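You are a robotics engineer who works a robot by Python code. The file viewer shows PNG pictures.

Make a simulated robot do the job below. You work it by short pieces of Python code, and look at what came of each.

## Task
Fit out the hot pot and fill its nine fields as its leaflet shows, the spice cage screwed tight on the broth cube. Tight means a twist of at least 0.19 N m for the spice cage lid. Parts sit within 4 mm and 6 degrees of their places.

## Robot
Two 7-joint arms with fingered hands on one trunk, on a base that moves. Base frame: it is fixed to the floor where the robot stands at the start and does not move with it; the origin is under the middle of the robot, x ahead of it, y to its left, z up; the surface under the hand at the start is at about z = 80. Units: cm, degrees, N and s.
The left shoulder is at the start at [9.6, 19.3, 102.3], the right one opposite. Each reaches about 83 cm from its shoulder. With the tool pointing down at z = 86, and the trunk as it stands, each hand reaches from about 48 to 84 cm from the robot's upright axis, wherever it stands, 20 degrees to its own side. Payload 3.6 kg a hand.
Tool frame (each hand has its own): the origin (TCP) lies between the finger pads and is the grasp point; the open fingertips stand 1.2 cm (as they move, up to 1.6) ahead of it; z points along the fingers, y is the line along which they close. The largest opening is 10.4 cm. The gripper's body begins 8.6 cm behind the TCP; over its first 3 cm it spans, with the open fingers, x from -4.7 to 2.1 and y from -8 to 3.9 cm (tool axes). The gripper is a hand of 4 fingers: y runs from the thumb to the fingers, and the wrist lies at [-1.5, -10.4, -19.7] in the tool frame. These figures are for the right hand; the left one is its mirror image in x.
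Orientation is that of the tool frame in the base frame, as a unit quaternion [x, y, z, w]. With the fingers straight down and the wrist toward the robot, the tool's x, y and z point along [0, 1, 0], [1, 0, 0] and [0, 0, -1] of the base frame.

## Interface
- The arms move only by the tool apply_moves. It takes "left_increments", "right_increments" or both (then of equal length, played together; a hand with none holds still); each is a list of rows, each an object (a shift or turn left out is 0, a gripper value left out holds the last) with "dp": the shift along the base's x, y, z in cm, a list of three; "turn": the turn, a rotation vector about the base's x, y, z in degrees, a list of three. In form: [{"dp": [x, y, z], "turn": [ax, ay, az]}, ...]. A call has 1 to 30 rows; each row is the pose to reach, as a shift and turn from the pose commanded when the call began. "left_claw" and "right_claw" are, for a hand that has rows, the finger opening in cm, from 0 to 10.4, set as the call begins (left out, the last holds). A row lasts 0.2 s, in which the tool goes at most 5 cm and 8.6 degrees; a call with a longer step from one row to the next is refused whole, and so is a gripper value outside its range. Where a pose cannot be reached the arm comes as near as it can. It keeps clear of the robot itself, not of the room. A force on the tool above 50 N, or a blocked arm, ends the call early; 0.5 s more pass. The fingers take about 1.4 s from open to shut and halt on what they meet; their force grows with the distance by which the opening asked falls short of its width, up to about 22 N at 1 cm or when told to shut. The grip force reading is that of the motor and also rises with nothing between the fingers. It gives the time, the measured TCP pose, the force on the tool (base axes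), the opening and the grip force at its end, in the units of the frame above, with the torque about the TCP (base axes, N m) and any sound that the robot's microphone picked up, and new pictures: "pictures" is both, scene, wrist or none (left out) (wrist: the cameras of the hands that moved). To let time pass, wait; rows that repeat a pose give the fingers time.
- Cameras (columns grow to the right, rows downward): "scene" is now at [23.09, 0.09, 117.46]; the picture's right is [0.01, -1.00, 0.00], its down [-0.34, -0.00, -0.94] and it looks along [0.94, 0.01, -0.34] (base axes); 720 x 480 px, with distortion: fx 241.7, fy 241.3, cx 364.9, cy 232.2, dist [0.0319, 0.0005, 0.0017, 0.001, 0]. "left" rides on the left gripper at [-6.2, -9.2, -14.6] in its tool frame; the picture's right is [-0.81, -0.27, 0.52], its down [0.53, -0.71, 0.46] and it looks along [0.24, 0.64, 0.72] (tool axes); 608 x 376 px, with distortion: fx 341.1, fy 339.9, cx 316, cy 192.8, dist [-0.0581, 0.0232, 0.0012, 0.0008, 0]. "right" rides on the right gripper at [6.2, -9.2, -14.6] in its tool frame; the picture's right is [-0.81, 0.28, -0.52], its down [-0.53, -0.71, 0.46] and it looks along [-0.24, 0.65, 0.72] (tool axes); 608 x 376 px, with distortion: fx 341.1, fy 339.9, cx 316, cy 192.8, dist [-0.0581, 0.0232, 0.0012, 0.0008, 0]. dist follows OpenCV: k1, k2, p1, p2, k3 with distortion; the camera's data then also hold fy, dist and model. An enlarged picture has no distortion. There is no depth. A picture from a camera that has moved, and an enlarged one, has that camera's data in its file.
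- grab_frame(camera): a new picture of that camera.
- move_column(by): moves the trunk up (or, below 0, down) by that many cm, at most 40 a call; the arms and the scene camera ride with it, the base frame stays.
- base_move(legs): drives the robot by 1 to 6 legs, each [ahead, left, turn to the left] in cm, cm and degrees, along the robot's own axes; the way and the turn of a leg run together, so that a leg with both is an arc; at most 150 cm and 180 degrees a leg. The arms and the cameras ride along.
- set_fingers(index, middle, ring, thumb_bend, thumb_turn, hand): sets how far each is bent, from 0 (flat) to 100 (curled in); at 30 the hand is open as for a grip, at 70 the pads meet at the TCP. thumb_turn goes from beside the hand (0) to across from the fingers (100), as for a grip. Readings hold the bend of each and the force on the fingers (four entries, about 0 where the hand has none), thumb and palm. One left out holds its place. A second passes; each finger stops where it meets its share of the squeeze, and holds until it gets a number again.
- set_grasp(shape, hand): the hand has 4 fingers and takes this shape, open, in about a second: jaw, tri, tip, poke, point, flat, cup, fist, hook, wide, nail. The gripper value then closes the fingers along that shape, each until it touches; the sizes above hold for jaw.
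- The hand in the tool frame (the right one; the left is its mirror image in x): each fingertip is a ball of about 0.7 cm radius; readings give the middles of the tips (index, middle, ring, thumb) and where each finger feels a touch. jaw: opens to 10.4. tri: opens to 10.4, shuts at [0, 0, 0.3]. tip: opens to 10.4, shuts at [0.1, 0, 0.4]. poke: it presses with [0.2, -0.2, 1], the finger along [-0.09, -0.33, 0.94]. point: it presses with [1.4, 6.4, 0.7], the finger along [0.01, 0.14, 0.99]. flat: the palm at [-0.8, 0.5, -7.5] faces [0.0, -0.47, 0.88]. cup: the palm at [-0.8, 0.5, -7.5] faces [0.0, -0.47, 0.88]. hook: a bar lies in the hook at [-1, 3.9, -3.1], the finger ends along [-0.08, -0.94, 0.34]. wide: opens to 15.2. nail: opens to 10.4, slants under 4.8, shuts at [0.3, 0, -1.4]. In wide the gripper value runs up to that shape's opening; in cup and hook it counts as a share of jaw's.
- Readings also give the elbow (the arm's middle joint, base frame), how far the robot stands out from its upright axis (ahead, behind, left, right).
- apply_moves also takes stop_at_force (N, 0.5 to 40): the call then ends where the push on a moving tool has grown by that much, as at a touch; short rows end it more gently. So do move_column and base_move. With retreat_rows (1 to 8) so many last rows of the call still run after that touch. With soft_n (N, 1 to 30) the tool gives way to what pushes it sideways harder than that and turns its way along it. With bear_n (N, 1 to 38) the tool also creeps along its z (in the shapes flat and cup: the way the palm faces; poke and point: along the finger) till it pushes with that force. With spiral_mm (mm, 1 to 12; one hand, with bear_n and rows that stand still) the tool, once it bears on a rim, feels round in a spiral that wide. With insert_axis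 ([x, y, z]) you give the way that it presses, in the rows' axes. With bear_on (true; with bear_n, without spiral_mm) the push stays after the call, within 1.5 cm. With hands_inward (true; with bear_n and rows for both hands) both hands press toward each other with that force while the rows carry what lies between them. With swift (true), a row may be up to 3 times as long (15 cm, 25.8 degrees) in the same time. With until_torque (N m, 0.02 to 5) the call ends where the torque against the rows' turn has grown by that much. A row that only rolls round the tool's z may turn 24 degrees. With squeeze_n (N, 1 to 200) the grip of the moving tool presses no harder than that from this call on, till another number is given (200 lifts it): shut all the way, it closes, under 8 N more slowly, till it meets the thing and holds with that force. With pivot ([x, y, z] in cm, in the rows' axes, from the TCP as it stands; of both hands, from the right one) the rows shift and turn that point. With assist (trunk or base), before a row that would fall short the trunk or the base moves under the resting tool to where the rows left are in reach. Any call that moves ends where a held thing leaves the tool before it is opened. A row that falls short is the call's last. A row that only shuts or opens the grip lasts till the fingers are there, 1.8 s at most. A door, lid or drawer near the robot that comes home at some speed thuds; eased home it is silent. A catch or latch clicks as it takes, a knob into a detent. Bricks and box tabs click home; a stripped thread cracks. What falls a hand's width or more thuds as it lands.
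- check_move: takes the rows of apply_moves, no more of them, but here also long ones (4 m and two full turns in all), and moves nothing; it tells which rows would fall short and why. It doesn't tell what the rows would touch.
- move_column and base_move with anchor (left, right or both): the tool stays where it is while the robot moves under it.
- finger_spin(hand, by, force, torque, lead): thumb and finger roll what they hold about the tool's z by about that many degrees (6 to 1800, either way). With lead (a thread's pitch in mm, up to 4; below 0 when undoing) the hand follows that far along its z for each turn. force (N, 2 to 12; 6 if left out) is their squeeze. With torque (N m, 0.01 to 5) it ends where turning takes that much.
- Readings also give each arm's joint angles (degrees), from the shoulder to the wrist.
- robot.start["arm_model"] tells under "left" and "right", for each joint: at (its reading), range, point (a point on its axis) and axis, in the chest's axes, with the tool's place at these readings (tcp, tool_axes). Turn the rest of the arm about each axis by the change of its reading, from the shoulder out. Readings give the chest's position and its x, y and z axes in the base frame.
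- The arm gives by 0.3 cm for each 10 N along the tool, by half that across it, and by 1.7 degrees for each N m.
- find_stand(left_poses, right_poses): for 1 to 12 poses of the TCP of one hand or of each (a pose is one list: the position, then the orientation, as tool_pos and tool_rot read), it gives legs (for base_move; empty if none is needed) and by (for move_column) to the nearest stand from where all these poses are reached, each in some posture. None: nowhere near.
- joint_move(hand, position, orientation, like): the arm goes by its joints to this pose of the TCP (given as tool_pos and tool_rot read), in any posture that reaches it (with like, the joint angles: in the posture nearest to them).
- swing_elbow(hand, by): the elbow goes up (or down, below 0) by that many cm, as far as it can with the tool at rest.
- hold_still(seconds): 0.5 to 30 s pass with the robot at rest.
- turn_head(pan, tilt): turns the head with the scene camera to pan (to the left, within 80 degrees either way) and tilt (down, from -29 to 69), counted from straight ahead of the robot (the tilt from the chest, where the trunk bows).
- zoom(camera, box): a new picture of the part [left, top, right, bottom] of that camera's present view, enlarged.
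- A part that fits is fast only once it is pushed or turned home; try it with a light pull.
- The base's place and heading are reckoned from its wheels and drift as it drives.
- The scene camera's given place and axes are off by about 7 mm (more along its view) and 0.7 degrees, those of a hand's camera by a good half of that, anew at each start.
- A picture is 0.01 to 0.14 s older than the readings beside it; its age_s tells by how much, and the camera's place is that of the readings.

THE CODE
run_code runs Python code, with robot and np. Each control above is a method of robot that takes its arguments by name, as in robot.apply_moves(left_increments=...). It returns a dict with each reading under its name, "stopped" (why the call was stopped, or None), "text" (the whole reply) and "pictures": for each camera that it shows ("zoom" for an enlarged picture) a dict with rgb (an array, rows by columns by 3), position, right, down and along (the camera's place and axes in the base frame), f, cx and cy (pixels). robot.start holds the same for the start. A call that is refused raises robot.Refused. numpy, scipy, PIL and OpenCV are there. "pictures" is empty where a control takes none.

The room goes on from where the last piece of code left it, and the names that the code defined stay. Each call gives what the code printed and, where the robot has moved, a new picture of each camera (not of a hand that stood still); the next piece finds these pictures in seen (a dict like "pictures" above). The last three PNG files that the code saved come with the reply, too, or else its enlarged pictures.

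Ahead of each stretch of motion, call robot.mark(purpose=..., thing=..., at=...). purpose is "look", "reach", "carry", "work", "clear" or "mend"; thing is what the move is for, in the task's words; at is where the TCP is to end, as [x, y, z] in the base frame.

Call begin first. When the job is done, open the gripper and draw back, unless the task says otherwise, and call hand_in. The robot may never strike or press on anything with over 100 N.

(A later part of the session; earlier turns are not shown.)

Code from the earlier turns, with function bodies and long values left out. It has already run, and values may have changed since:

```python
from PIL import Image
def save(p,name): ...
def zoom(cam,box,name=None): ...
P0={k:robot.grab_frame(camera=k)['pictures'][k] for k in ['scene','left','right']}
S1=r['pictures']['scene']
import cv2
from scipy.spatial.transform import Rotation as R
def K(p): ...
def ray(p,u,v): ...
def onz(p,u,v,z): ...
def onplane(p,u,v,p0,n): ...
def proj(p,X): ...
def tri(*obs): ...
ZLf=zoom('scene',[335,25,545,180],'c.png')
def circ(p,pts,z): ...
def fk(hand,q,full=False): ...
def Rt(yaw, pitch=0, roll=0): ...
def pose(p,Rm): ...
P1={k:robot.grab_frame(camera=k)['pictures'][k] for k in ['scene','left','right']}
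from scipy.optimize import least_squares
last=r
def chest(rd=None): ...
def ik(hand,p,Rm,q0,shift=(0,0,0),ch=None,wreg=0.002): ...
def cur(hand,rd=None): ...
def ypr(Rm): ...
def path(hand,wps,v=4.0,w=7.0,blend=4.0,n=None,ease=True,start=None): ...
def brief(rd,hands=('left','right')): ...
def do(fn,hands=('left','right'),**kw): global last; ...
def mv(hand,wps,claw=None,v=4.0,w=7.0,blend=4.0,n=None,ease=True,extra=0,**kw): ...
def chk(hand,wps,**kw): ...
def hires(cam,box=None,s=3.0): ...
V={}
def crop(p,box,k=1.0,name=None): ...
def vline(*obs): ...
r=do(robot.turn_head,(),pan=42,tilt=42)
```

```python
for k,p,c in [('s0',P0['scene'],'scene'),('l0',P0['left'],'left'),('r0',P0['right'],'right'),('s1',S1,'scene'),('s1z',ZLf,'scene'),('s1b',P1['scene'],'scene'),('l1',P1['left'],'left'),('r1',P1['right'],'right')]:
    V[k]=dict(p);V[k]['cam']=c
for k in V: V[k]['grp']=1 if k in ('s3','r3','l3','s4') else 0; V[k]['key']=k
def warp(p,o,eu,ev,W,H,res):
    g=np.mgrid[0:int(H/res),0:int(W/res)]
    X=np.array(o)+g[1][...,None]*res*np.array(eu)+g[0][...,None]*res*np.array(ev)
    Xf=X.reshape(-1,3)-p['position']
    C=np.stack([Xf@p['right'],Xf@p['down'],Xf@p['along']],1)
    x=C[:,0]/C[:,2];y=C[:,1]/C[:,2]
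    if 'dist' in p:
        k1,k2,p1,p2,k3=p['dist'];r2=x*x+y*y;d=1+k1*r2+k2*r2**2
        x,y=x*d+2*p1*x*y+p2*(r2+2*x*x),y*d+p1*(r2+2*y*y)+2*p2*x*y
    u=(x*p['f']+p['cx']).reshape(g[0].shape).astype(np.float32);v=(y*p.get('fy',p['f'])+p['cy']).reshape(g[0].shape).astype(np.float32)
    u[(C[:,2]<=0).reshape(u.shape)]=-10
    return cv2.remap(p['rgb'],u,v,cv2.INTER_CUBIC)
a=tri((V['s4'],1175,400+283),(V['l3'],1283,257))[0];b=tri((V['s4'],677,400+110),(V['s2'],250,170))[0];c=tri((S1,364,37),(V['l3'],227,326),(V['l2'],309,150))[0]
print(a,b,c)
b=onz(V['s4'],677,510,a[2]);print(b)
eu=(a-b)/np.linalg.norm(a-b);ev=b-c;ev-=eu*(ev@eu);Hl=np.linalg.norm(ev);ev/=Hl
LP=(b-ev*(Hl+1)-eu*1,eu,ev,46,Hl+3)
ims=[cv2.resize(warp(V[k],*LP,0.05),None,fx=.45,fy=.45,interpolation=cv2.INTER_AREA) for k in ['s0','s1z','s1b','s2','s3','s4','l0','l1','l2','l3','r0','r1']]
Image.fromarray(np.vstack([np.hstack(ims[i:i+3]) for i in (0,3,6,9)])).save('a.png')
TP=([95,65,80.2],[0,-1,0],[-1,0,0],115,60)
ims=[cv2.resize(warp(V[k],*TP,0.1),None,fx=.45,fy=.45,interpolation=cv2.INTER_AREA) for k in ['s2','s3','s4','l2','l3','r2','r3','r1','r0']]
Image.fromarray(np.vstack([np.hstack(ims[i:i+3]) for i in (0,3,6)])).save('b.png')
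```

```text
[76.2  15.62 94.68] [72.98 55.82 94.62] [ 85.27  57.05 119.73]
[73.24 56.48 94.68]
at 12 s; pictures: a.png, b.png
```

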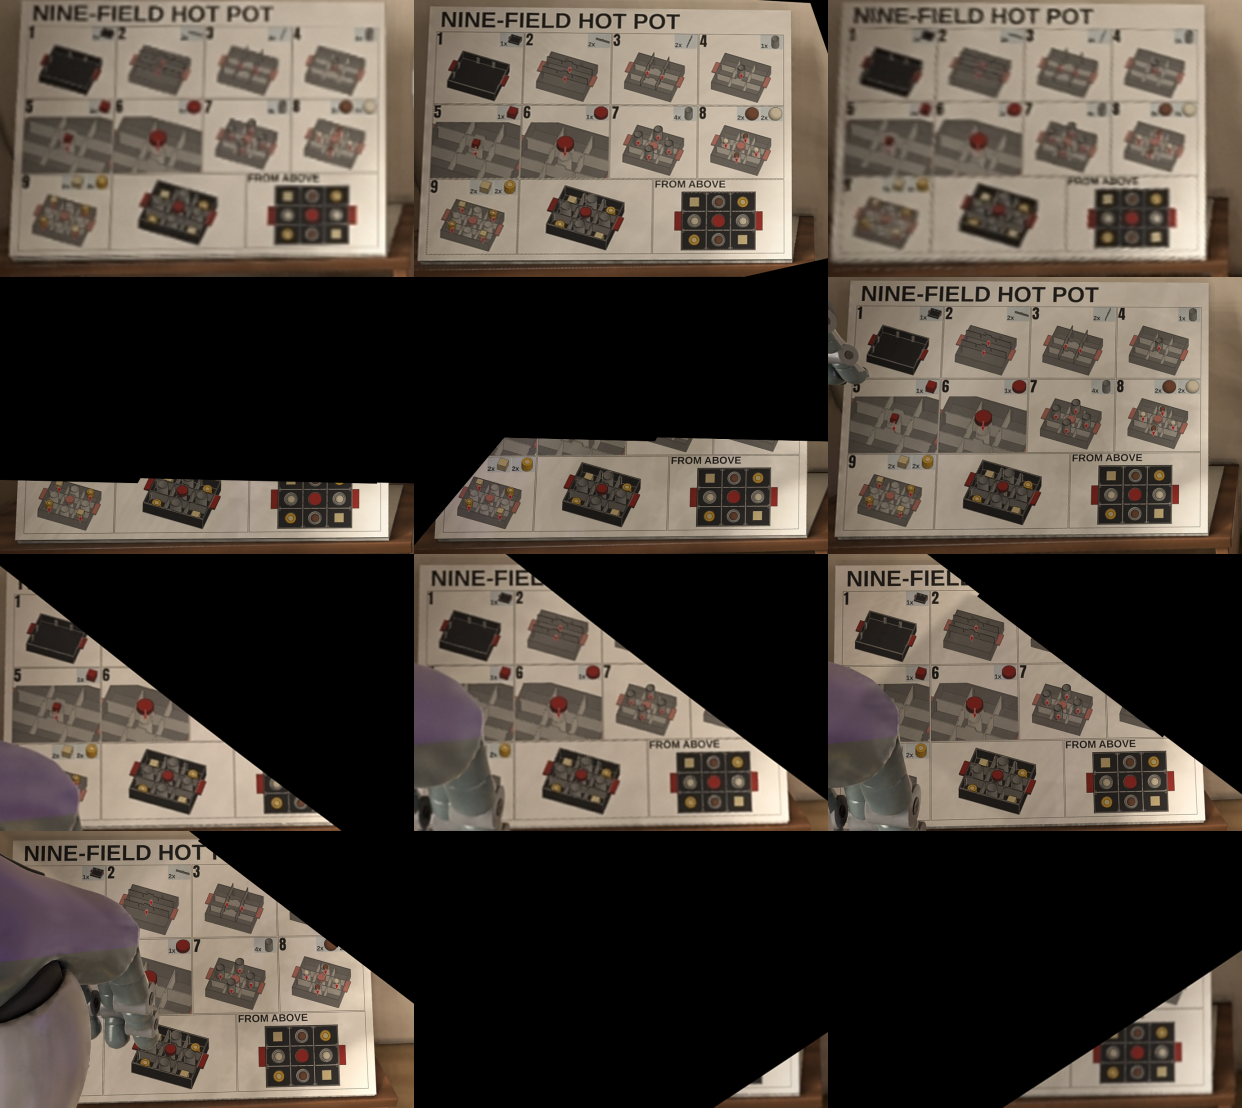

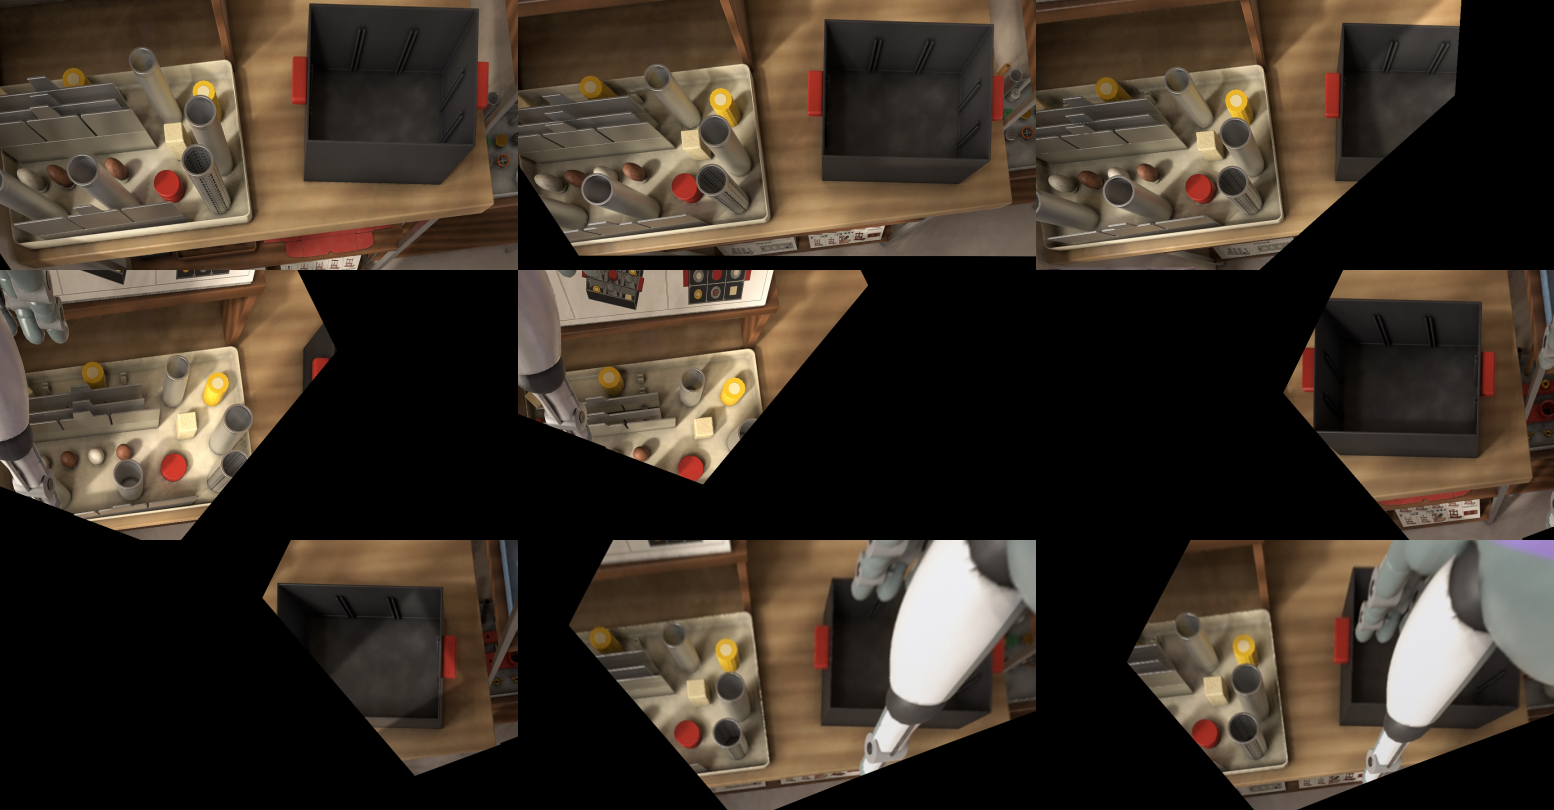

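```python
OBS={}
def hp(im,s1=1.2,s2=12):
    g=cv2.cvtColor(im,cv2.COLOR_RGB2GRAY).astype(np.float32)
    g=np.log(g+15)
    return cv2.GaussianBlur(g,(0,0),s1)-cv2.GaussianBlur(g,(0,0),s2)
def subpix(m,x,y):
    def q(a,b,c): 
        d=a-2*b+c; return 0 if d==0 else 0.5*(a-c)/d
    return x+q(m[y,x-1],m[y,x],m[y,x+1]),y+q(m[y-1,x],m[y,x],m[y+1,x])
def planematch(tag,PL,res,ref,keys,h=24,S=50,thr=0.8,N=60,s1=2,views=None):
    views=views or V
    W={k:warp(views[k],*PL,res) for k in [ref]+keys}
    G={k:hp(W[k],s1) for k in W}
    o,eu,ev=[np.array(x,float) for x in PL[:3]]
    msk=cv2.erode((W[ref].sum(2)>0).astype(np.uint8),np.ones((2*h+9,2*h+9)),borderValue=0)
    c=cv2.goodFeaturesToTrack(G[ref],N,0.05,2*h,mask=msk,blockSize=h)[:,0].astype(int)
    cnt={k:0 for k in keys}
    for i,(x,y) in enumerate(c):
        T=G[ref][y-h:y+h+1,x-h:x+h+1];name=f'{tag}{x}_{y}'
        ob={ref:tuple(proj(views[ref],o+res*(x*eu+y*ev))[0])}
        for k in keys:
            x0,y0=max(0,x-h-S),max(0,y-h-S)
            m=cv2.matchTemplate(G[k][y0:y+h+S+1,x0:x+h+S+1],T,cv2.TM_CCOEFF_NORMED)
            m=np.nan_to_num(m);_,mx,_,(xx,yy)=cv2.minMaxLoc(m)
            if mx<thr or xx in(0,m.shape[1]-1) or yy in (0,m.shape[0]-1): continue
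            if (W[k][y0+yy:y0+yy+2*h+1,x0+xx:x0+xx+2*h+1].sum(2)==0).any(): continue
            xx,yy=subpix(m,xx,yy)
            ob[k]=tuple(proj(views[k],o+res*((x0+xx+h)*eu+(y0+yy+h)*ev))[0]);cnt[k]+=1
        if len(ob)>=2: OBS.setdefault(name,{}).update(ob)
    print(cnt)
planematch('lf',(LP[0]+2*LP[1]+1*LP[2],LP[1],LP[2],40,27),0.05,'s4',['s0','s1z','s1b','s2','s3','l0','l1','l2','l3','r1'],thr=0.85,N=50,s1=2.5)
print(len(OBS))
from PIL import ImageDraw
SH={}
def sheet(pts,keys,name,half=1.6,sz=180,views=None,gam=0.6):
    views=views or V
    out=Image.new('RGB',(sz*len(keys),sz*len(pts)));d=ImageDraw.Draw(out)
    for i,(n,X) in enumerate(pts.items()):
        for j,k in enumerate(keys):
            p=views[k];uv=proj(p,X)[0];dist=(np.array(X)-p['position'])@p['along']
            H,W=p['rgb'].shape[:2]
            if dist<=0 or not(0<uv[0]<W and 0<uv[1]<H): continue
            s=sz/(2*half*p['f']/dist)
            M=np.array([[s,0,sz/2-s*uv[0]],[0,s,sz/2-s*uv[1]]])
            im=cv2.warpAffine(p['rgb'],M,(sz,sz),flags=cv2.INTER_CUBIC)
            im=(255*(im/255.)**gam).astype(np.uint8)
            out.paste(Image.fromarray(im),(j*sz,i*sz));d.text((j*sz+2,i*sz+2),n+' '+k,fill=(0,255,0))
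            for a in((sz/2,0,sz/2,6),(0,sz/2,6,sz/2),(sz/2,sz-6,sz/2,sz),(sz-6,sz/2,sz,sz/2)): d.line([a[0]+j*sz,a[1]+i*sz,a[2]+j*sz,a[3]+i*sz],fill=(0,255,255))
            SH[(name,i,j)]=(n,k,uv,s,sz)
    out.save(name)
def pick(name,xy):
    for x,y in xy:
        sz=[v for kk,v in SH.items() if kk[0]==name][-1][4]
        n,k,uv,s,sz=SH[(name,int(y//sz),int(x//sz))]
        OBS.setdefault(n,{})[k]=(uv[0]+(x%sz-sz/2)/s,uv[1]+(y%sz-sz/2)/s)
sheet(dict(pNRt=[53.7,-32.7,88],pNRb=[53.7,-32.9,80.1],pFRt=[78.5,-33.5,87.9],pFLt=[79,-3.2,88],pNLt=[54.4,-2.5,88],pNLb=[54.2,-2.5,80.3]),['s2','s3','s4','r2','r3','r1','r0','s0'],'a.png')
```

```text
{'s0': 48, 's1z': 48, 's1b': 48, 's2': 5, 's3': 14, 'l0': 13, 'l1': 23, 'l2': 24, 'l3': 24, 'r1': 2}
50
at 12 s; pictures: a.png
```

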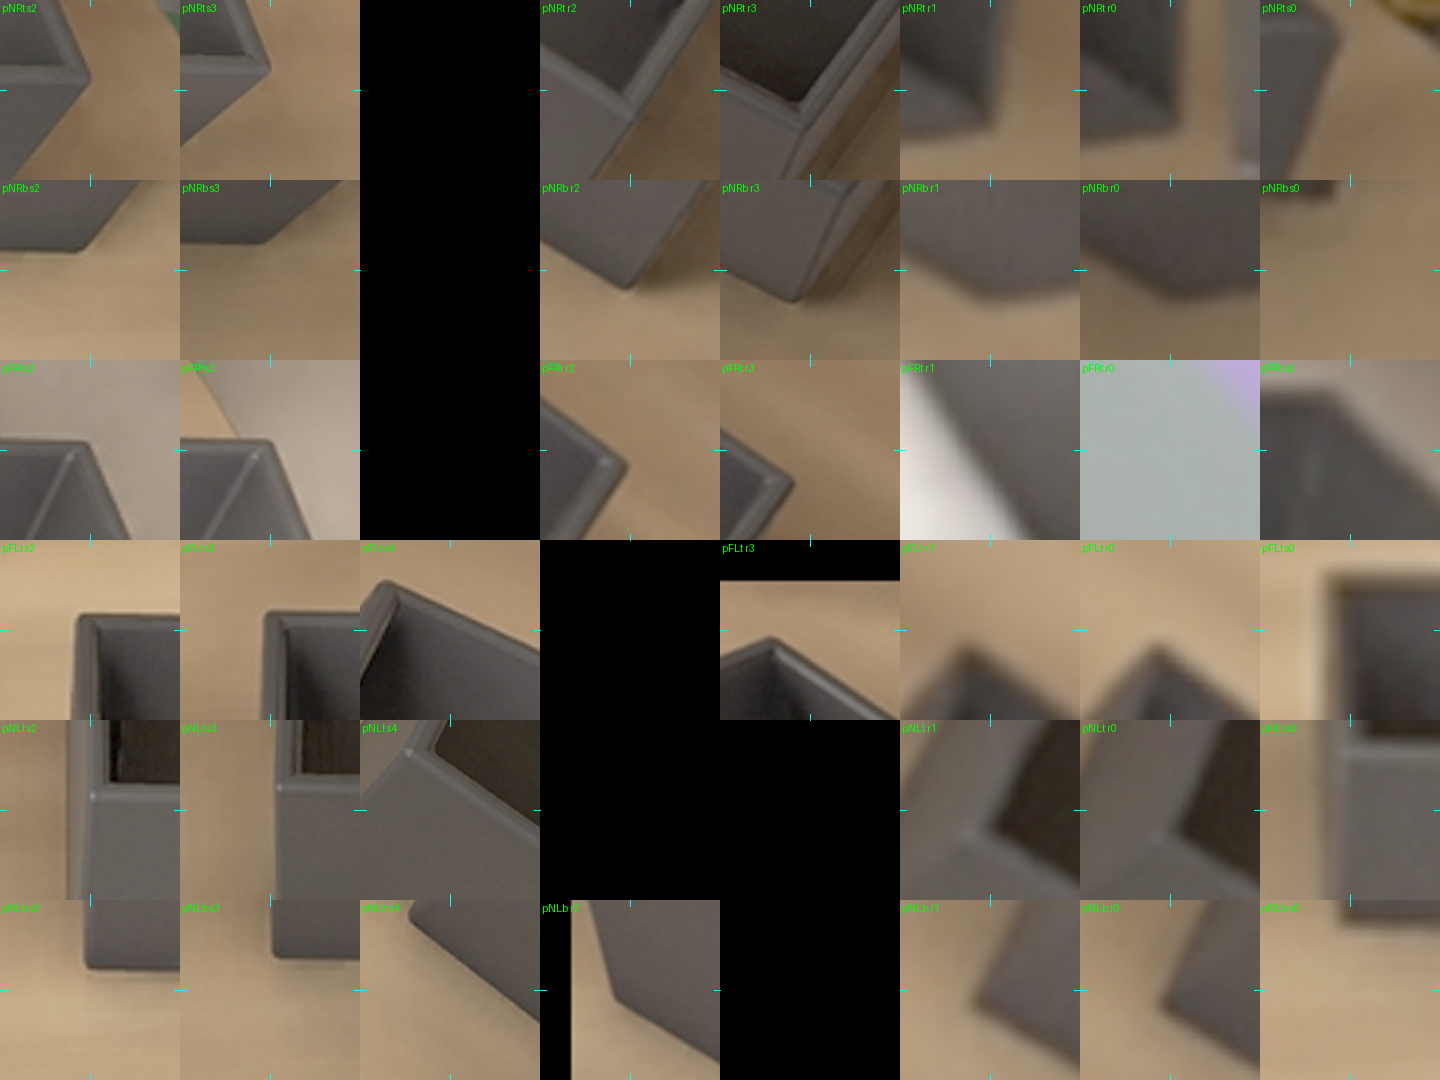

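```python
pick('a.png',[(91,78),(271,70),(636,120),(805,131),(996,131),(1182,131),(1341,36),(84,253),(267,245),(627,291),(796,304),(988,303),(1175,303),(1335,199),(89,441),(273,440),(630,466),(796,483),(1335,392),(77,613),(264,610),(385,578),(772,636),(966,642),(1157,642),(1324,570),(90,798),(275,794),(408,753),(966,838),(1158,838),(84,969),(272,959),(408,919),(615,1000),(971,1005),(1159,1007)])
s4=V['s4'];l2=V['l2']
G=dict(corn1=tri((s4,1027,851),(l2,1261,311))[0],corn2=tri((s4,768,680),(l2,900,509))[0],ballA=tri((s4,673,840),(l2,1092,658))[0],ballC=tri((s4,552,775),(l2,930,775))[0],cageT=tri((s4,919,745),(l2,1116,358))[0],cupM=tri((s4,575,828),(l2,1149,722))[0])
print(G)
sheet(G,['s2','s3','s4','l2','l3','l0','r1','r0'],'b.png',half=3.8)
```

```text
{'corn1': array([66.57, 18.2 , 85.71]), 'corn2': array([68.79, 43.05, 85.74]), 'ballA': array([53.85, 37.1 , 83.55]), 'ballC': array([52.32, 48.6 , 83.62]), 'cageT': array([66.41, 26.75, 89.55]), 'cupM': array([46.81, 35.71, 90.7 ])}
at 12 s; pictures: b.png
```

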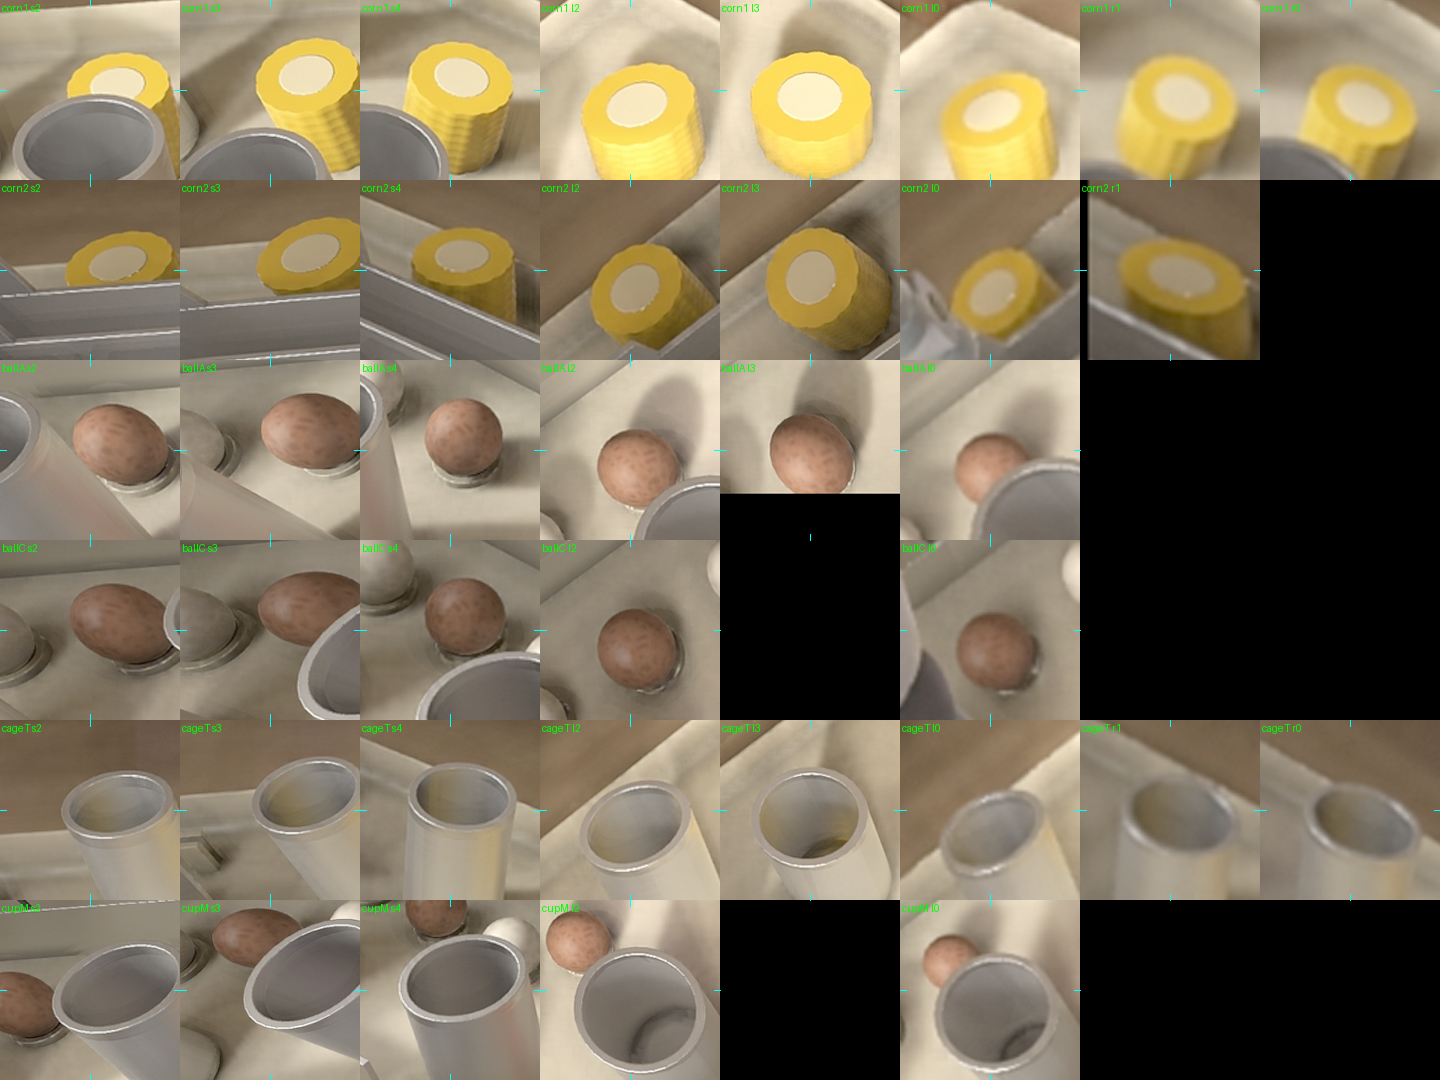

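```python
pick('b.png',[(306,75),(461,77),(638,104),(810,97),(992,109),(1183,97),(1364,103),(118,263),(311,252),(462,256),(636,287),(811,277),(993,289),(1182,275),(121,445),(464,437),(639,468),(812,454),(465,616),(637,649),(995,652),(117,804),(307,796),(463,797),(635,826),(810,817),(991,833),(1181,815),(1363,821),(463,978),(640,1010),(995,1013)])
CAL={c:np.zeros(7) for c in('scene','left','right')};GA=np.zeros(3);PV={}
def corr(p,cal=None,ga=None,pv=None):
    """view with corrected pose"""
    c=(cal or CAL)[p['cam']];ga=GA if ga is None else ga
    A=np.array([p['right'],p['down'],p['along']]).T
    if pv is None: pv=PV.get(p.get('pk',p.get('key')),np.zeros(6))
    pos=np.array(p['position'])+A@(c[:3]+pv[:3]);A=A@R.from_rotvec(np.radians(c[3:6]+pv[3:])).as_matrix()
    if p.get('grp',1)==0:
        Z=R.from_euler('z',ga[2],degrees=True).as_matrix();pos=Z@pos+np.r_[ga[:2],0];A=Z@A
    o=dict(p);o.update(position=pos,right=A[:,0],down=A[:,1],along=A[:,2],f=p['f']*(1+c[6]/100))
    if 'fy' in p:o['fy']=p['fy']*(1+c[6]/100)
    o['corrected']=True
    return o
V['s1z']['pk']='s1';V['l2']['pk']='l2'
SAMEZ=[['pNRt','pFRt','pFLt','pNLt'],['pNRb','pNLb'],['corn1','corn2'],['ballA','ballC']]
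KNOWN={}
from scipy.sparse import lil_matrix
def ba(verbose=True,fsig=0.1):
    global GA,PTS
    names=[n for n in OBS if len(OBS[n])>=2 or n in KNOWN];keys=sorted({k for n in names for k in OBS[n]});pks=sorted({V[k].get('pk',k) for k in keys})
    X0=np.array([KNOWN[n][0] if n in KNOWN else tri(*[(corr(V[k]),*uv) for k,uv in OBS[n].items()])[0] for n in names])
    idx={k:[i for i,n in enumerate(names) if k in OBS[n]] for k in keys}
    nrm={k:cv2.undistortPoints(np.array([[OBS[names[i]][k]] for i in idx[k]],float),K(V[k]),np.array(V[k].get('dist',np.zeros(5)),float))[:,0] for k in keys}
    sg={k:np.array([(0.0012 if V[k]['f']<400 else 0.0008)*(1.5 if names[i].startswith('lf') else 1) for i in idx[k]]) for k in keys}
    cams=['scene','left','right'];nc=24+6*len(pks)
    def unpack(x): return {c:x[7*i:7*i+7] for i,c in enumerate(cams)},x[21:24],{k:x[24+6*i:30+6*i] for i,k in enumerate(pks)},x[nc:].reshape(-1,3)
    def f(x,det=False):
        cal,ga,pv,X=unpack(x);res=[];D={}
        for k in keys:
            p=corr(V[k],cal,ga,pv[V[k].get('pk',k)]);d=X[idx[k]]-p['position']
            e=(np.c_[d@p['right'],d@p['down']]/(d@p['along'])[:,None]*(p['f']/V[k]['f'])-nrm[k])/sg[k][:,None];res.append(e.ravel());D[k]=e
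        if det: return D
        res=[np.sign(e)*np.sqrt(2*4*(np.sqrt(1+e*e/4)-1)+1e-18) for e in res]
        res+=[cal['scene']/[.45,.45,.8,.45,.45,.45,fsig],cal['left']/[.28,.28,.45,.28,.28,.28,fsig],cal['right']/[.28,.28,.45,.28,.28,.28,fsig],ga/[.6,.6,.5]]+[pv[k]/[.04,.04,.04,.05,.05,.05] for k in pks]
        for g in SAMEZ:
            z=X[[names.index(n) for n in g],2];res.append((z-z.mean())/0.04)
        for n,(Xk,s) in KNOWN.items():
            if n in names: res.append((X[names.index(n)]-Xk)/s)
        return np.concatenate(res)
    x0=np.r_[np.concatenate([CAL[c] for c in cams]),GA,np.concatenate([PV.get(k,np.zeros(6)) for k in pks]),X0.ravel()]
    s=least_squares(f,x0,max_nfev=25)
    cal,GA,pv,X=unpack(s.x);CAL.update(cal);PV.update(pv);PTS=dict(zip(names,X))
    C=np.sqrt(np.diag(np.linalg.inv(s.jac.T@s.jac)));sc,sga,_,sX=unpack(C)
    for c in cams: print(c,CAL[c],'+-',sc[c])
    print('GA',GA,sga,'cost',s.cost,len(s.fun))
    D=f(s.x,True)
    if verbose:
        for k in keys: print(k,len(idx[k]),round(np.sqrt((D[k]**2).mean()),2),[ (names[i],np.round(e,1)) for i,e in zip(idx[k],D[k]) if np.abs(e).max()>3],PV[V[k].get('pk',k)])
        for n,x,sx in zip(names,X,sX):
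            if not n.startswith(('lf','tb')): print(n,x,sx)
ba()
crop(V['s4'],[400,0,850,400],2,'a.png');
```

```text
scene [-0.38  0.88 -0.83 -0.31  0.24 -0.15 -0.02] +- [0.08 0.07 0.09 0.07 0.06 0.06 0.09]
left [-0.14 -0.36 -0.18  0.07 -0.13  0.08  0.02] +- [0.14 0.12 0.11 0.12 0.12 0.08 0.1 ]
right [-0.08 -0.05 -0.15 -0.06 -0.13 -0.17 -0.01] +- [0.12 0.11 0.1  0.11 0.1  0.07 0.1 ]
GA [ 0.03  0.01 -0.11] [0.05 0.06 0.05] cost 247.75074066810362 854
l0 18 0.51 [] [ 0.04  0.   -0.01 -0.02  0.04 -0.02]
l1 23 3.19 [('lf695_505', array([ 2. , 21.5]))] [ 0.02 -0.02 -0.01  0.03  0.04  0.01]
l2 30 4.26 [('lf695_505', array([ 3.3, 32.8]))] [-0.06  0.02  0.03 -0.03 -0.08  0.03]
l3 28 4.19 [('lf695_505', array([ 0.1, 31.3]))] [-0.   -0.02 -0.02  0.02  0.01 -0.02]
r0 7 0.55 [] [-0.03  0.01 -0.   -0.02 -0.03 -0.01]
r1 10 1.38 [('lf695_505', array([ 1.4, -5.7]))] [ 0.02  0.02  0.02 -0.02  0.03 -0.01]
r2 4 0.44 [] [-0.03  0.   -0.01 -0.01 -0.05 -0.01]
r3 4 0.51 [] [ 0.04 -0.03 -0.01  0.05  0.04  0.02]
s0 52 0.35 [] [ 0.02  0.02  0.   -0.04  0.01 -0.03]
s1b 48 0.25 [] [ 0.02  0.01 -0.   -0.02  0.04  0.02]
s1z 48 0.24 [] [-0.01 -0.01  0.01  0.02 -0.01  0.02]
s2 14 0.43 [] [-0.01 -0.02  0.01  0.02 -0.02 -0.04]
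s3 23 0.97 [('lf695_505', array([ 2.6, -5.3]))] [-0.    0.   -0.01 -0.   -0.03 -0.01]
s4 59 0.56 [('lf695_505', array([ 2.9, -4.5]))] [-0.03 -0.   -0.01  0.02  0.01  0.03]
pNRt [ 52.96 -32.91  88.03] [0.09 0.1  0.12]
pNRb [ 52.96 -32.93  80.22] [0.09 0.1  0.13]
pFRt [ 77.54 -33.44  88.05] [0.13 0.11 0.12]
pFLt [78.2  -2.83 88.05] [0.12 0.1  0.12]
pNLt [53.56 -2.34 88.04] [0.09 0.09 0.12]
pNLb [53.62 -2.31 80.2 ] [0.09 0.09 0.13]
corn1 [67.32 17.87 84.46] [0.12 0.11 0.15]
corn2 [69.65 43.53 84.48] [0.14 0.16 0.15]
ballA [54.22 37.35 82.13] [0.11 0.14 0.16]
ballC [52.69 49.32 82.14] [0.12 0.17 0.16]
cageT [67.16 26.75 88.43] [0.12 0.12 0.14]
cupM [46.79 35.93 89.61] [0.1  0.14 0.15]
at 12 s; pictures: a.png
```

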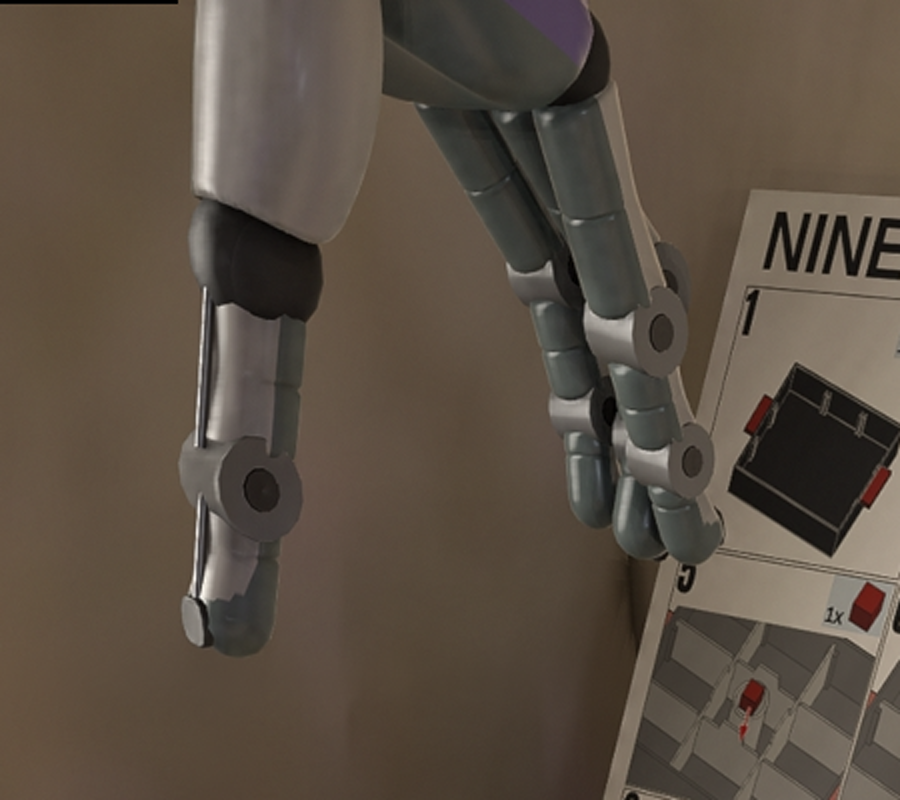

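```python
OBS.pop('lf695_505')
def uncrop(box,k,u,v): return (box[0]+(u+0.5)/k-0.5,box[1]+(v+0.5)/k-0.5)
G={}
for n,a,b in [('hT',(261,489),(905,890)),('hP',(661,333),(740,406)),('hD',(692,460),(783,441))]:
    G[n],e=tri((corr(V['s4']),*uncrop([400,0],2,*a)),(corr(V['l3']),*b));print(n,G[n],e)
p,Q=cur('left')
for n,t in zip(['idx','mid','ring','thumb'],last['left_fingertips']):
    X=p+Q@np.array(t);print(n,X,(proj(corr(V['s4']),X)[0]-[400,0])*2,proj(corr(V['l3']),X)[0]);G[n]=X
CV={k:corr(V[k]) for k in V}
sheet({k:G[k] for k in ['hT','hP','hD','idx','thumb']},['s4','l3'],'a.png',half=1.2,views=CV)
```

```text
hT [ 51.37  35.41 117.3 ] [0.08 0.08]
hP [ 61.08  34.7  119.05] [0.09 0.09]
hD [ 61.98  34.93 116.68] [0.09 0.09]
idx [ 62.34  35.66 115.04] [688.63 534.7 ] [792.72 483.01]
mid [ 62.4   37.33 114.83] [642.54 534.25] [746.15 519.16]
ring [ 62.54  39.01 115.29] [597.45 501.15] [685.31 541.5 ]
thumb [ 50.61  36.24 115.09] [233.85 621.11] [938.08 977.03]
at 12 s; pictures: a.png
```

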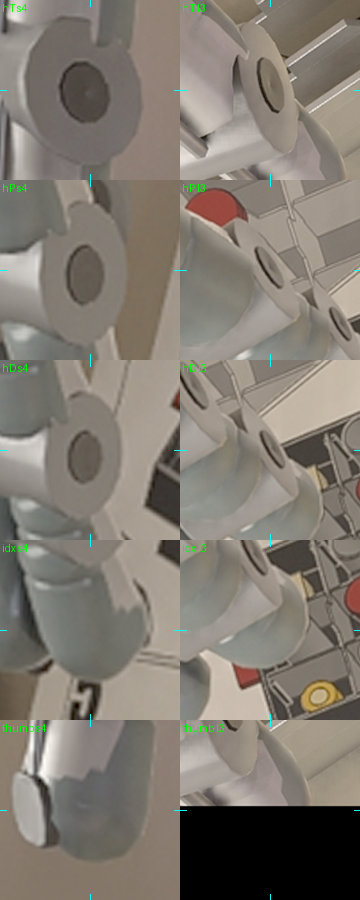

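```python
pick('a.png',[(85,92),(273,86),(85,274),(273,266),(85,456),(273,446)])
ba(False);CV={k:corr(V[k]) for k in V}
print({k:PTS[k] for k in PTS if not k.startswith('lf')})
s4,s3,s2,l2,l3=[CV[k] for k in ('s4','s3','s2','l2','l3')]
def show(p,box,k,name,gam=0.7):
    o=crop(p,box,k);Image.fromarray((255*(o['rgb']/255.)**gam).astype(np.uint8)).save(name);return o
def zm(cam,box,name=None,gam=0.7,s=None):
    z=hires(cam,box,s) if s else dict(robot.zoom(camera=cam,box=[int(b) for b in box])['pictures']['zoom'],cam=cam)
    z=corr(z)
    if name: Image.fromarray((255*(z['rgb']/255.)**gam).astype(np.uint8)).save(name)
    return z
D1=zm('scene',[210,215,345,330],'a.png',s=8)
D2=zm('scene',[262,172,375,258],'b.png',s=9)
```

```text
scene [-0.37  0.86 -0.86 -0.33  0.23 -0.14 -0.01] +- [0.08 0.07 0.09 0.07 0.06 0.06 0.09]
left [-0.21 -0.18 -0.17  0.27 -0.07  0.05  0.  ] +- [0.14 0.1  0.11 0.08 0.11 0.08 0.09]
right [-0.07 -0.07 -0.16 -0.09 -0.15 -0.18 -0.01] +- [0.12 0.11 0.1  0.11 0.1  0.07 0.1 ]
GA [ 0.05  0.01 -0.1 ] [0.05 0.06 0.05] cost 51.96853074202047 846
{'pNRt': array([ 52.96, -32.91,  88.04]), 'pNRb': array([ 52.94, -32.93,  80.24]), 'pFRt': array([ 77.53, -33.44,  88.04]), 'pFLt': array([78.19, -2.84, 88.05]), 'pNLt': array([53.56, -2.35, 88.04]), 'pNLb': array([53.61, -2.32, 80.22]), 'corn1': array([67.32, 17.86, 84.47]), 'corn2': array([69.66, 43.54, 84.49]), 'ballA': array([54.24, 37.38, 82.12]), 'ballC': array([52.7 , 49.33, 82.13]), 'cageT': array([67.17, 26.75, 88.43]), 'cupM': array([46.79, 35.98, 89.57]), 'hT': array([ 51.32,  35.44, 117.31]), 'hP': array([ 61.04,  34.74, 119.03]), 'hD': array([ 61.97,  34.97, 116.64])}
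at 12 s; pictures: a.png, b.png
```

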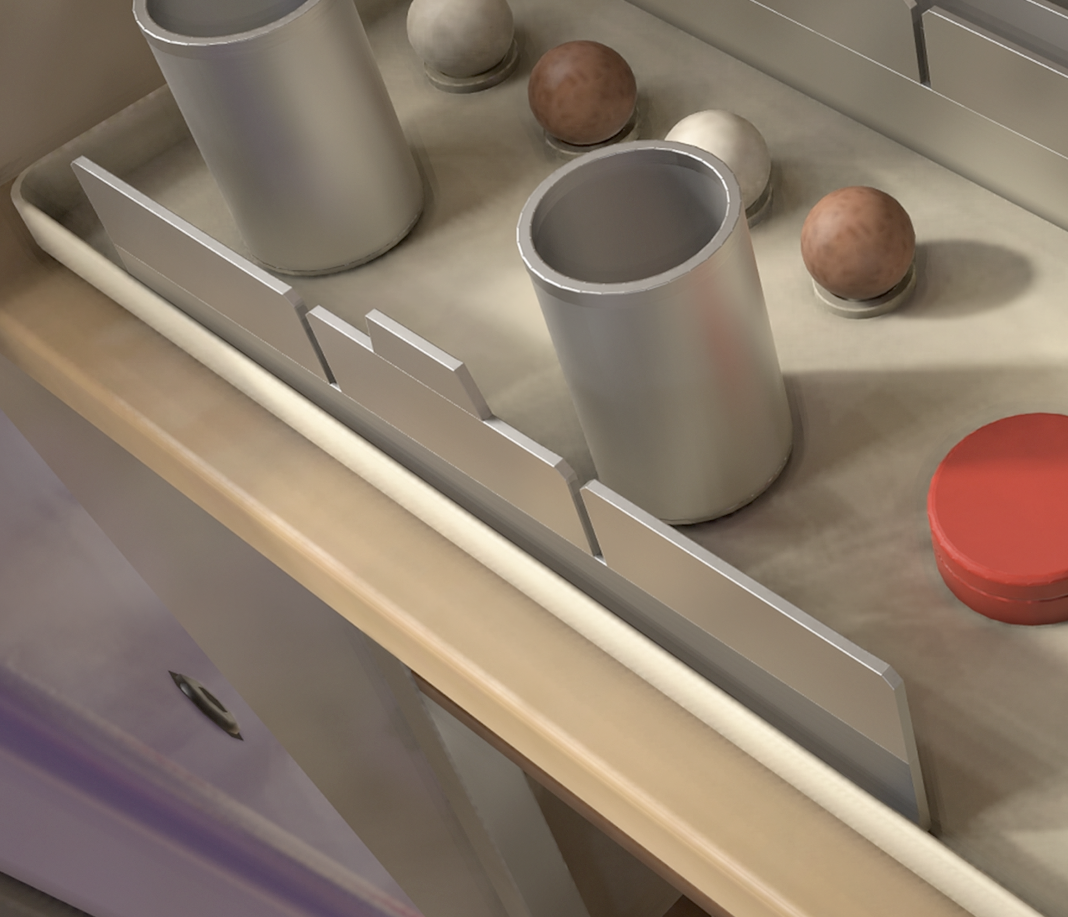

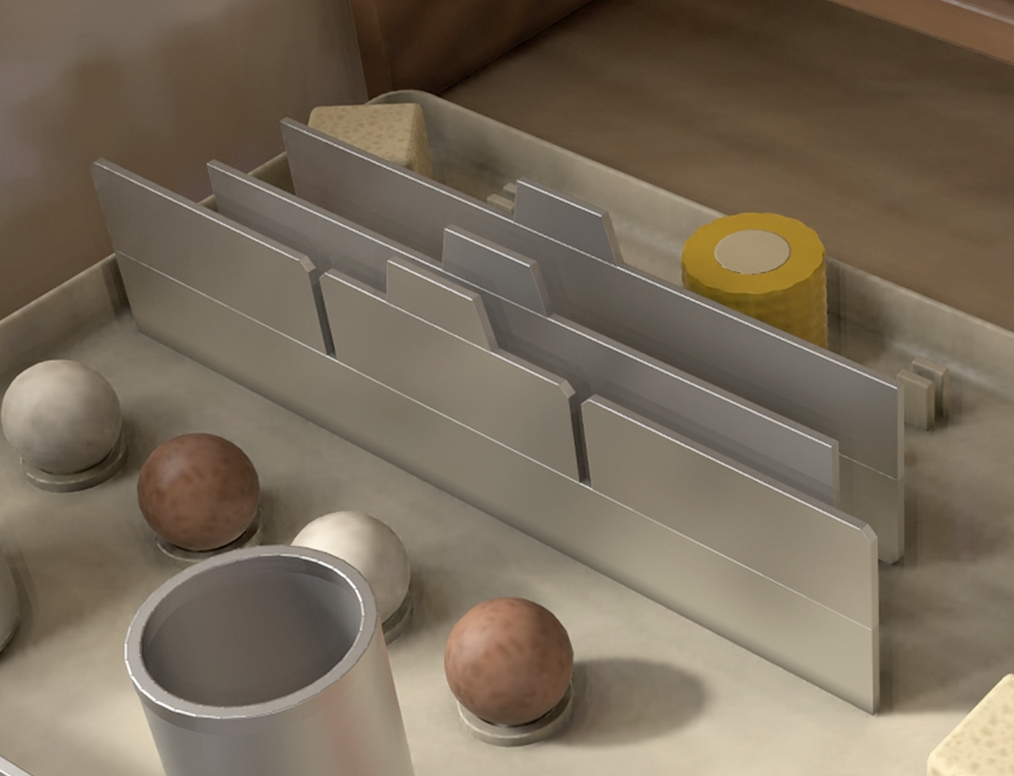

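```python
G={}
G['L2endT'],e=tri((D2,868,525),(l3,1226,731),(l2,1129,477));print(G,e)
G['L2endB'],e=tri((D2,875,713),(l3,1252,763),(l2,1157,525));print(G,e)
zt=G['L2endT'][2]
for n,(u,v) in dict(L2left=(100,161),S1left=(213,163),S1right=(835,441),S2left=(287,120),S2right=(900,386)).items(): G[n]=onz(D2,u,v,zt)
for n,(u,v) in dict(L1left=(79,160),L1right=(886,667)).items(): G[n]=onz(D1,u,v,zt)
print(G)
sheet(G,['s2','s3','s4','l2','l3','l0'],'a.png',half=1.2,views=CV,sz=150)
```

```text
{'L2endT': array([60.46, 30.11, 87.07])} [0.06 0.05 0.09]
{'L2endT': array([60.46, 30.11, 87.07]), 'L2endB': array([60.53, 29.96, 80.38])} [0.03 0.02 0.05]
{'L2endT': array([60.46, 30.11, 87.07]), 'L2endB': array([60.53, 29.96, 80.38]), 'L2left': array([57.06, 58.96, 87.07]), 'S1left': array([59.31, 56.3 , 87.07]), 'S1right': array([62.38, 33.01, 87.07]), 'S2left': array([62.32, 56.67, 87.07]), 'S2right': array([65.24, 33.3 , 87.07]), 'L1left': array([39.22, 51.5 , 87.07]), 'L1right': array([43.5 , 22.89, 87.07])}
at 12 s; pictures: a.png
```

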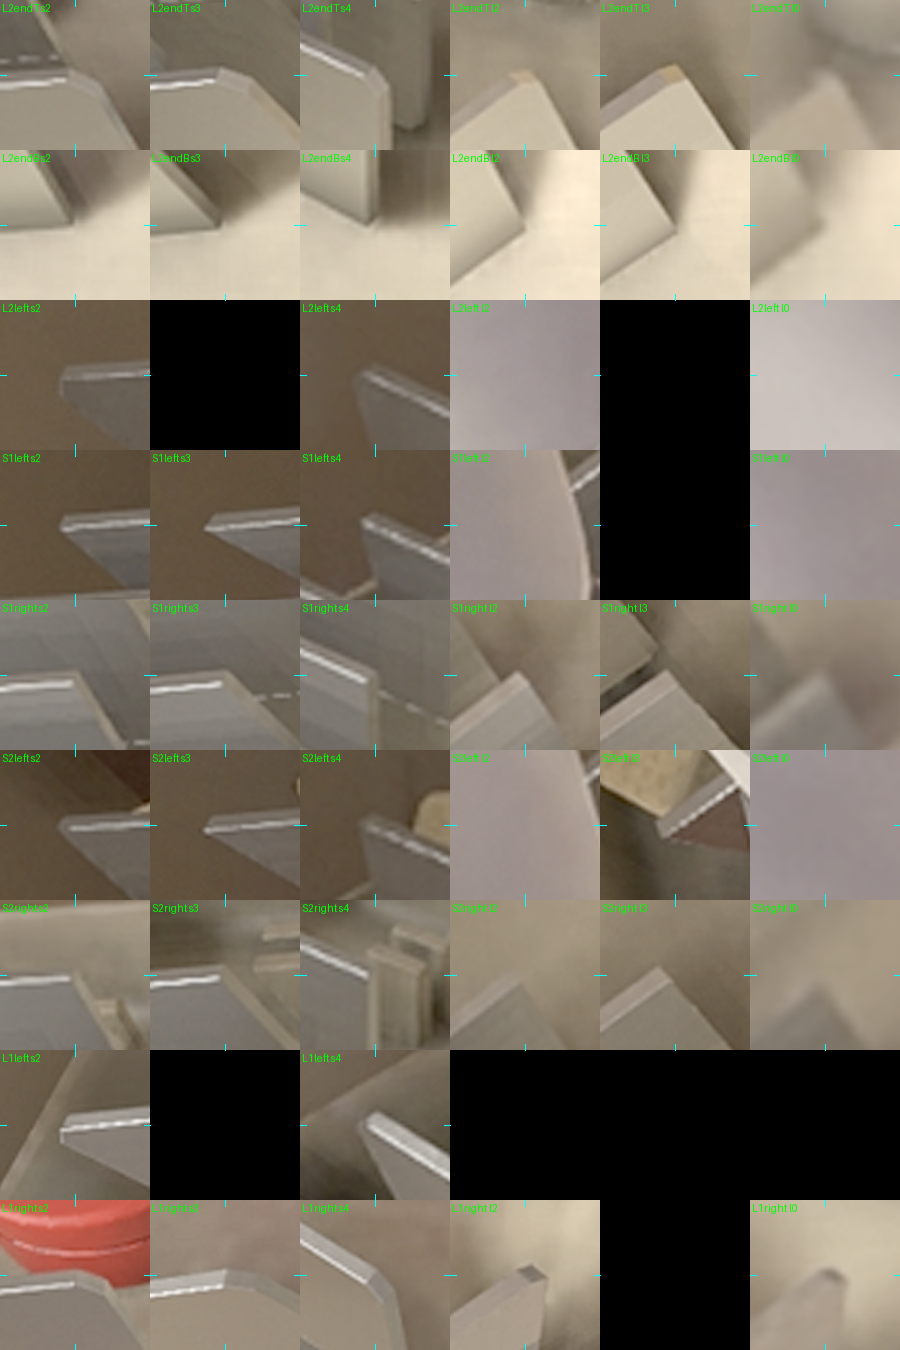

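```python
def rect(p,o,eu,ev,W,H,res,gam=0.6,lab=(0,0),step=1):
    im=warp(p,o,eu,ev,W,H,res);im=Image.fromarray((255*(im/255.)**gam).astype(np.uint8));d=ImageDraw.Draw(im)
    for i in range(0,int(W)+1,step): d.line([i/res,0,i/res,6],fill=(0,255,255));d.text((i/res+2,6),str(i+lab[0]),fill=(0,255,0))
    for i in range(0,int(H)+1,step): d.line([0,i/res,6,i/res],fill=(0,255,255));d.text((8,i/res),str(i+lab[1]),fill=(0,255,0))
    return np.array(im)
DV={}
for n,a,b in [('L1','L1left','L1right'),('L2','L2left','L2endT'),('S1','S1left','S1right'),('S2','S2left','S2right')]:
    u=G[b]-G[a];print(n,(G[a]+G[b])/2,np.linalg.norm(u),np.degrees(np.arctan2(u[0],-u[1])));DV[n]=((G[a]+G[b])/2,u/np.linalg.norm(u))
ims=[]
for n,p in [('L1',D1),('L2',D2),('S1',D2),('S2',D2)]:
    c,u=DV[n];nn=np.array([-u[1],u[0],0]);o=c-16*u-0.15*nn;o[2]=90
    ims.append(rect(p,o,u,[0,0,-1],32,10,0.025))
Image.fromarray(np.vstack(ims)).save('a.png')
PC=np.mean([PTS[k] for k in ('pNRt','pFRt','pFLt','pNLt')],0)
ex=PTS['pFRt']-PTS['pNRt']+PTS['pFLt']-PTS['pNLt'];ey=PTS['pNLt']-PTS['pNRt']+PTS['pFLt']-PTS['pFRt']
print(PC,np.linalg.norm(ex)/2,np.linalg.norm(ey)/2,np.degrees(np.arctan2(ex[1],ex[0])),np.degrees(np.arctan2(-ey[0],ey[1])))
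PYAW=-1.2;EX=np.array([np.cos(np.radians(PYAW)),np.sin(np.radians(PYAW)),0]);EY=np.array([-EX[1],EX[0],0])
def potp(a,b,z): 
    X=PC+a*EX+b*EY;X[2]=z;return X
ims=[rect(CV[k],potp(11.6,16,89),-EY,[0,0,-1],32,10,0.025,0.45) for k in ('s3','r3','r2')]
Image.fromarray(np.vstack(ims)).save('b.png')
ims=[rect(CV['s3'],potp(13,-14.6,89),-EX,[0,0,-1],26,10,0.025,0.45),rect(CV['r2'],potp(13,14.6,89),-EX,[0,0,-1],26,10,0.025,0.4),rect(CV['r3'],potp(13,14.6,89),-EX,[0,0,-1],26,10,0.025,0.4)]
Image.fromarray(np.vstack(ims)).save('c.png')
```

```text
L1 [41.36 37.19 87.07] 28.93233362253413 8.520725199369345
L2 [58.76 44.54 87.07] 29.045868081919014 6.717961584443871
S1 [60.85 44.65 87.07] 23.495797676979926 7.504430493626255
S2 [63.78 44.99 87.07] 23.554150251132285 7.109483076050129
[ 65.56 -17.88  88.05] 24.603219982772323 30.58578300166643 -1.1858091458810693 -1.19060240692763
at 12 s; pictures: a.png, b.png, c.png
```

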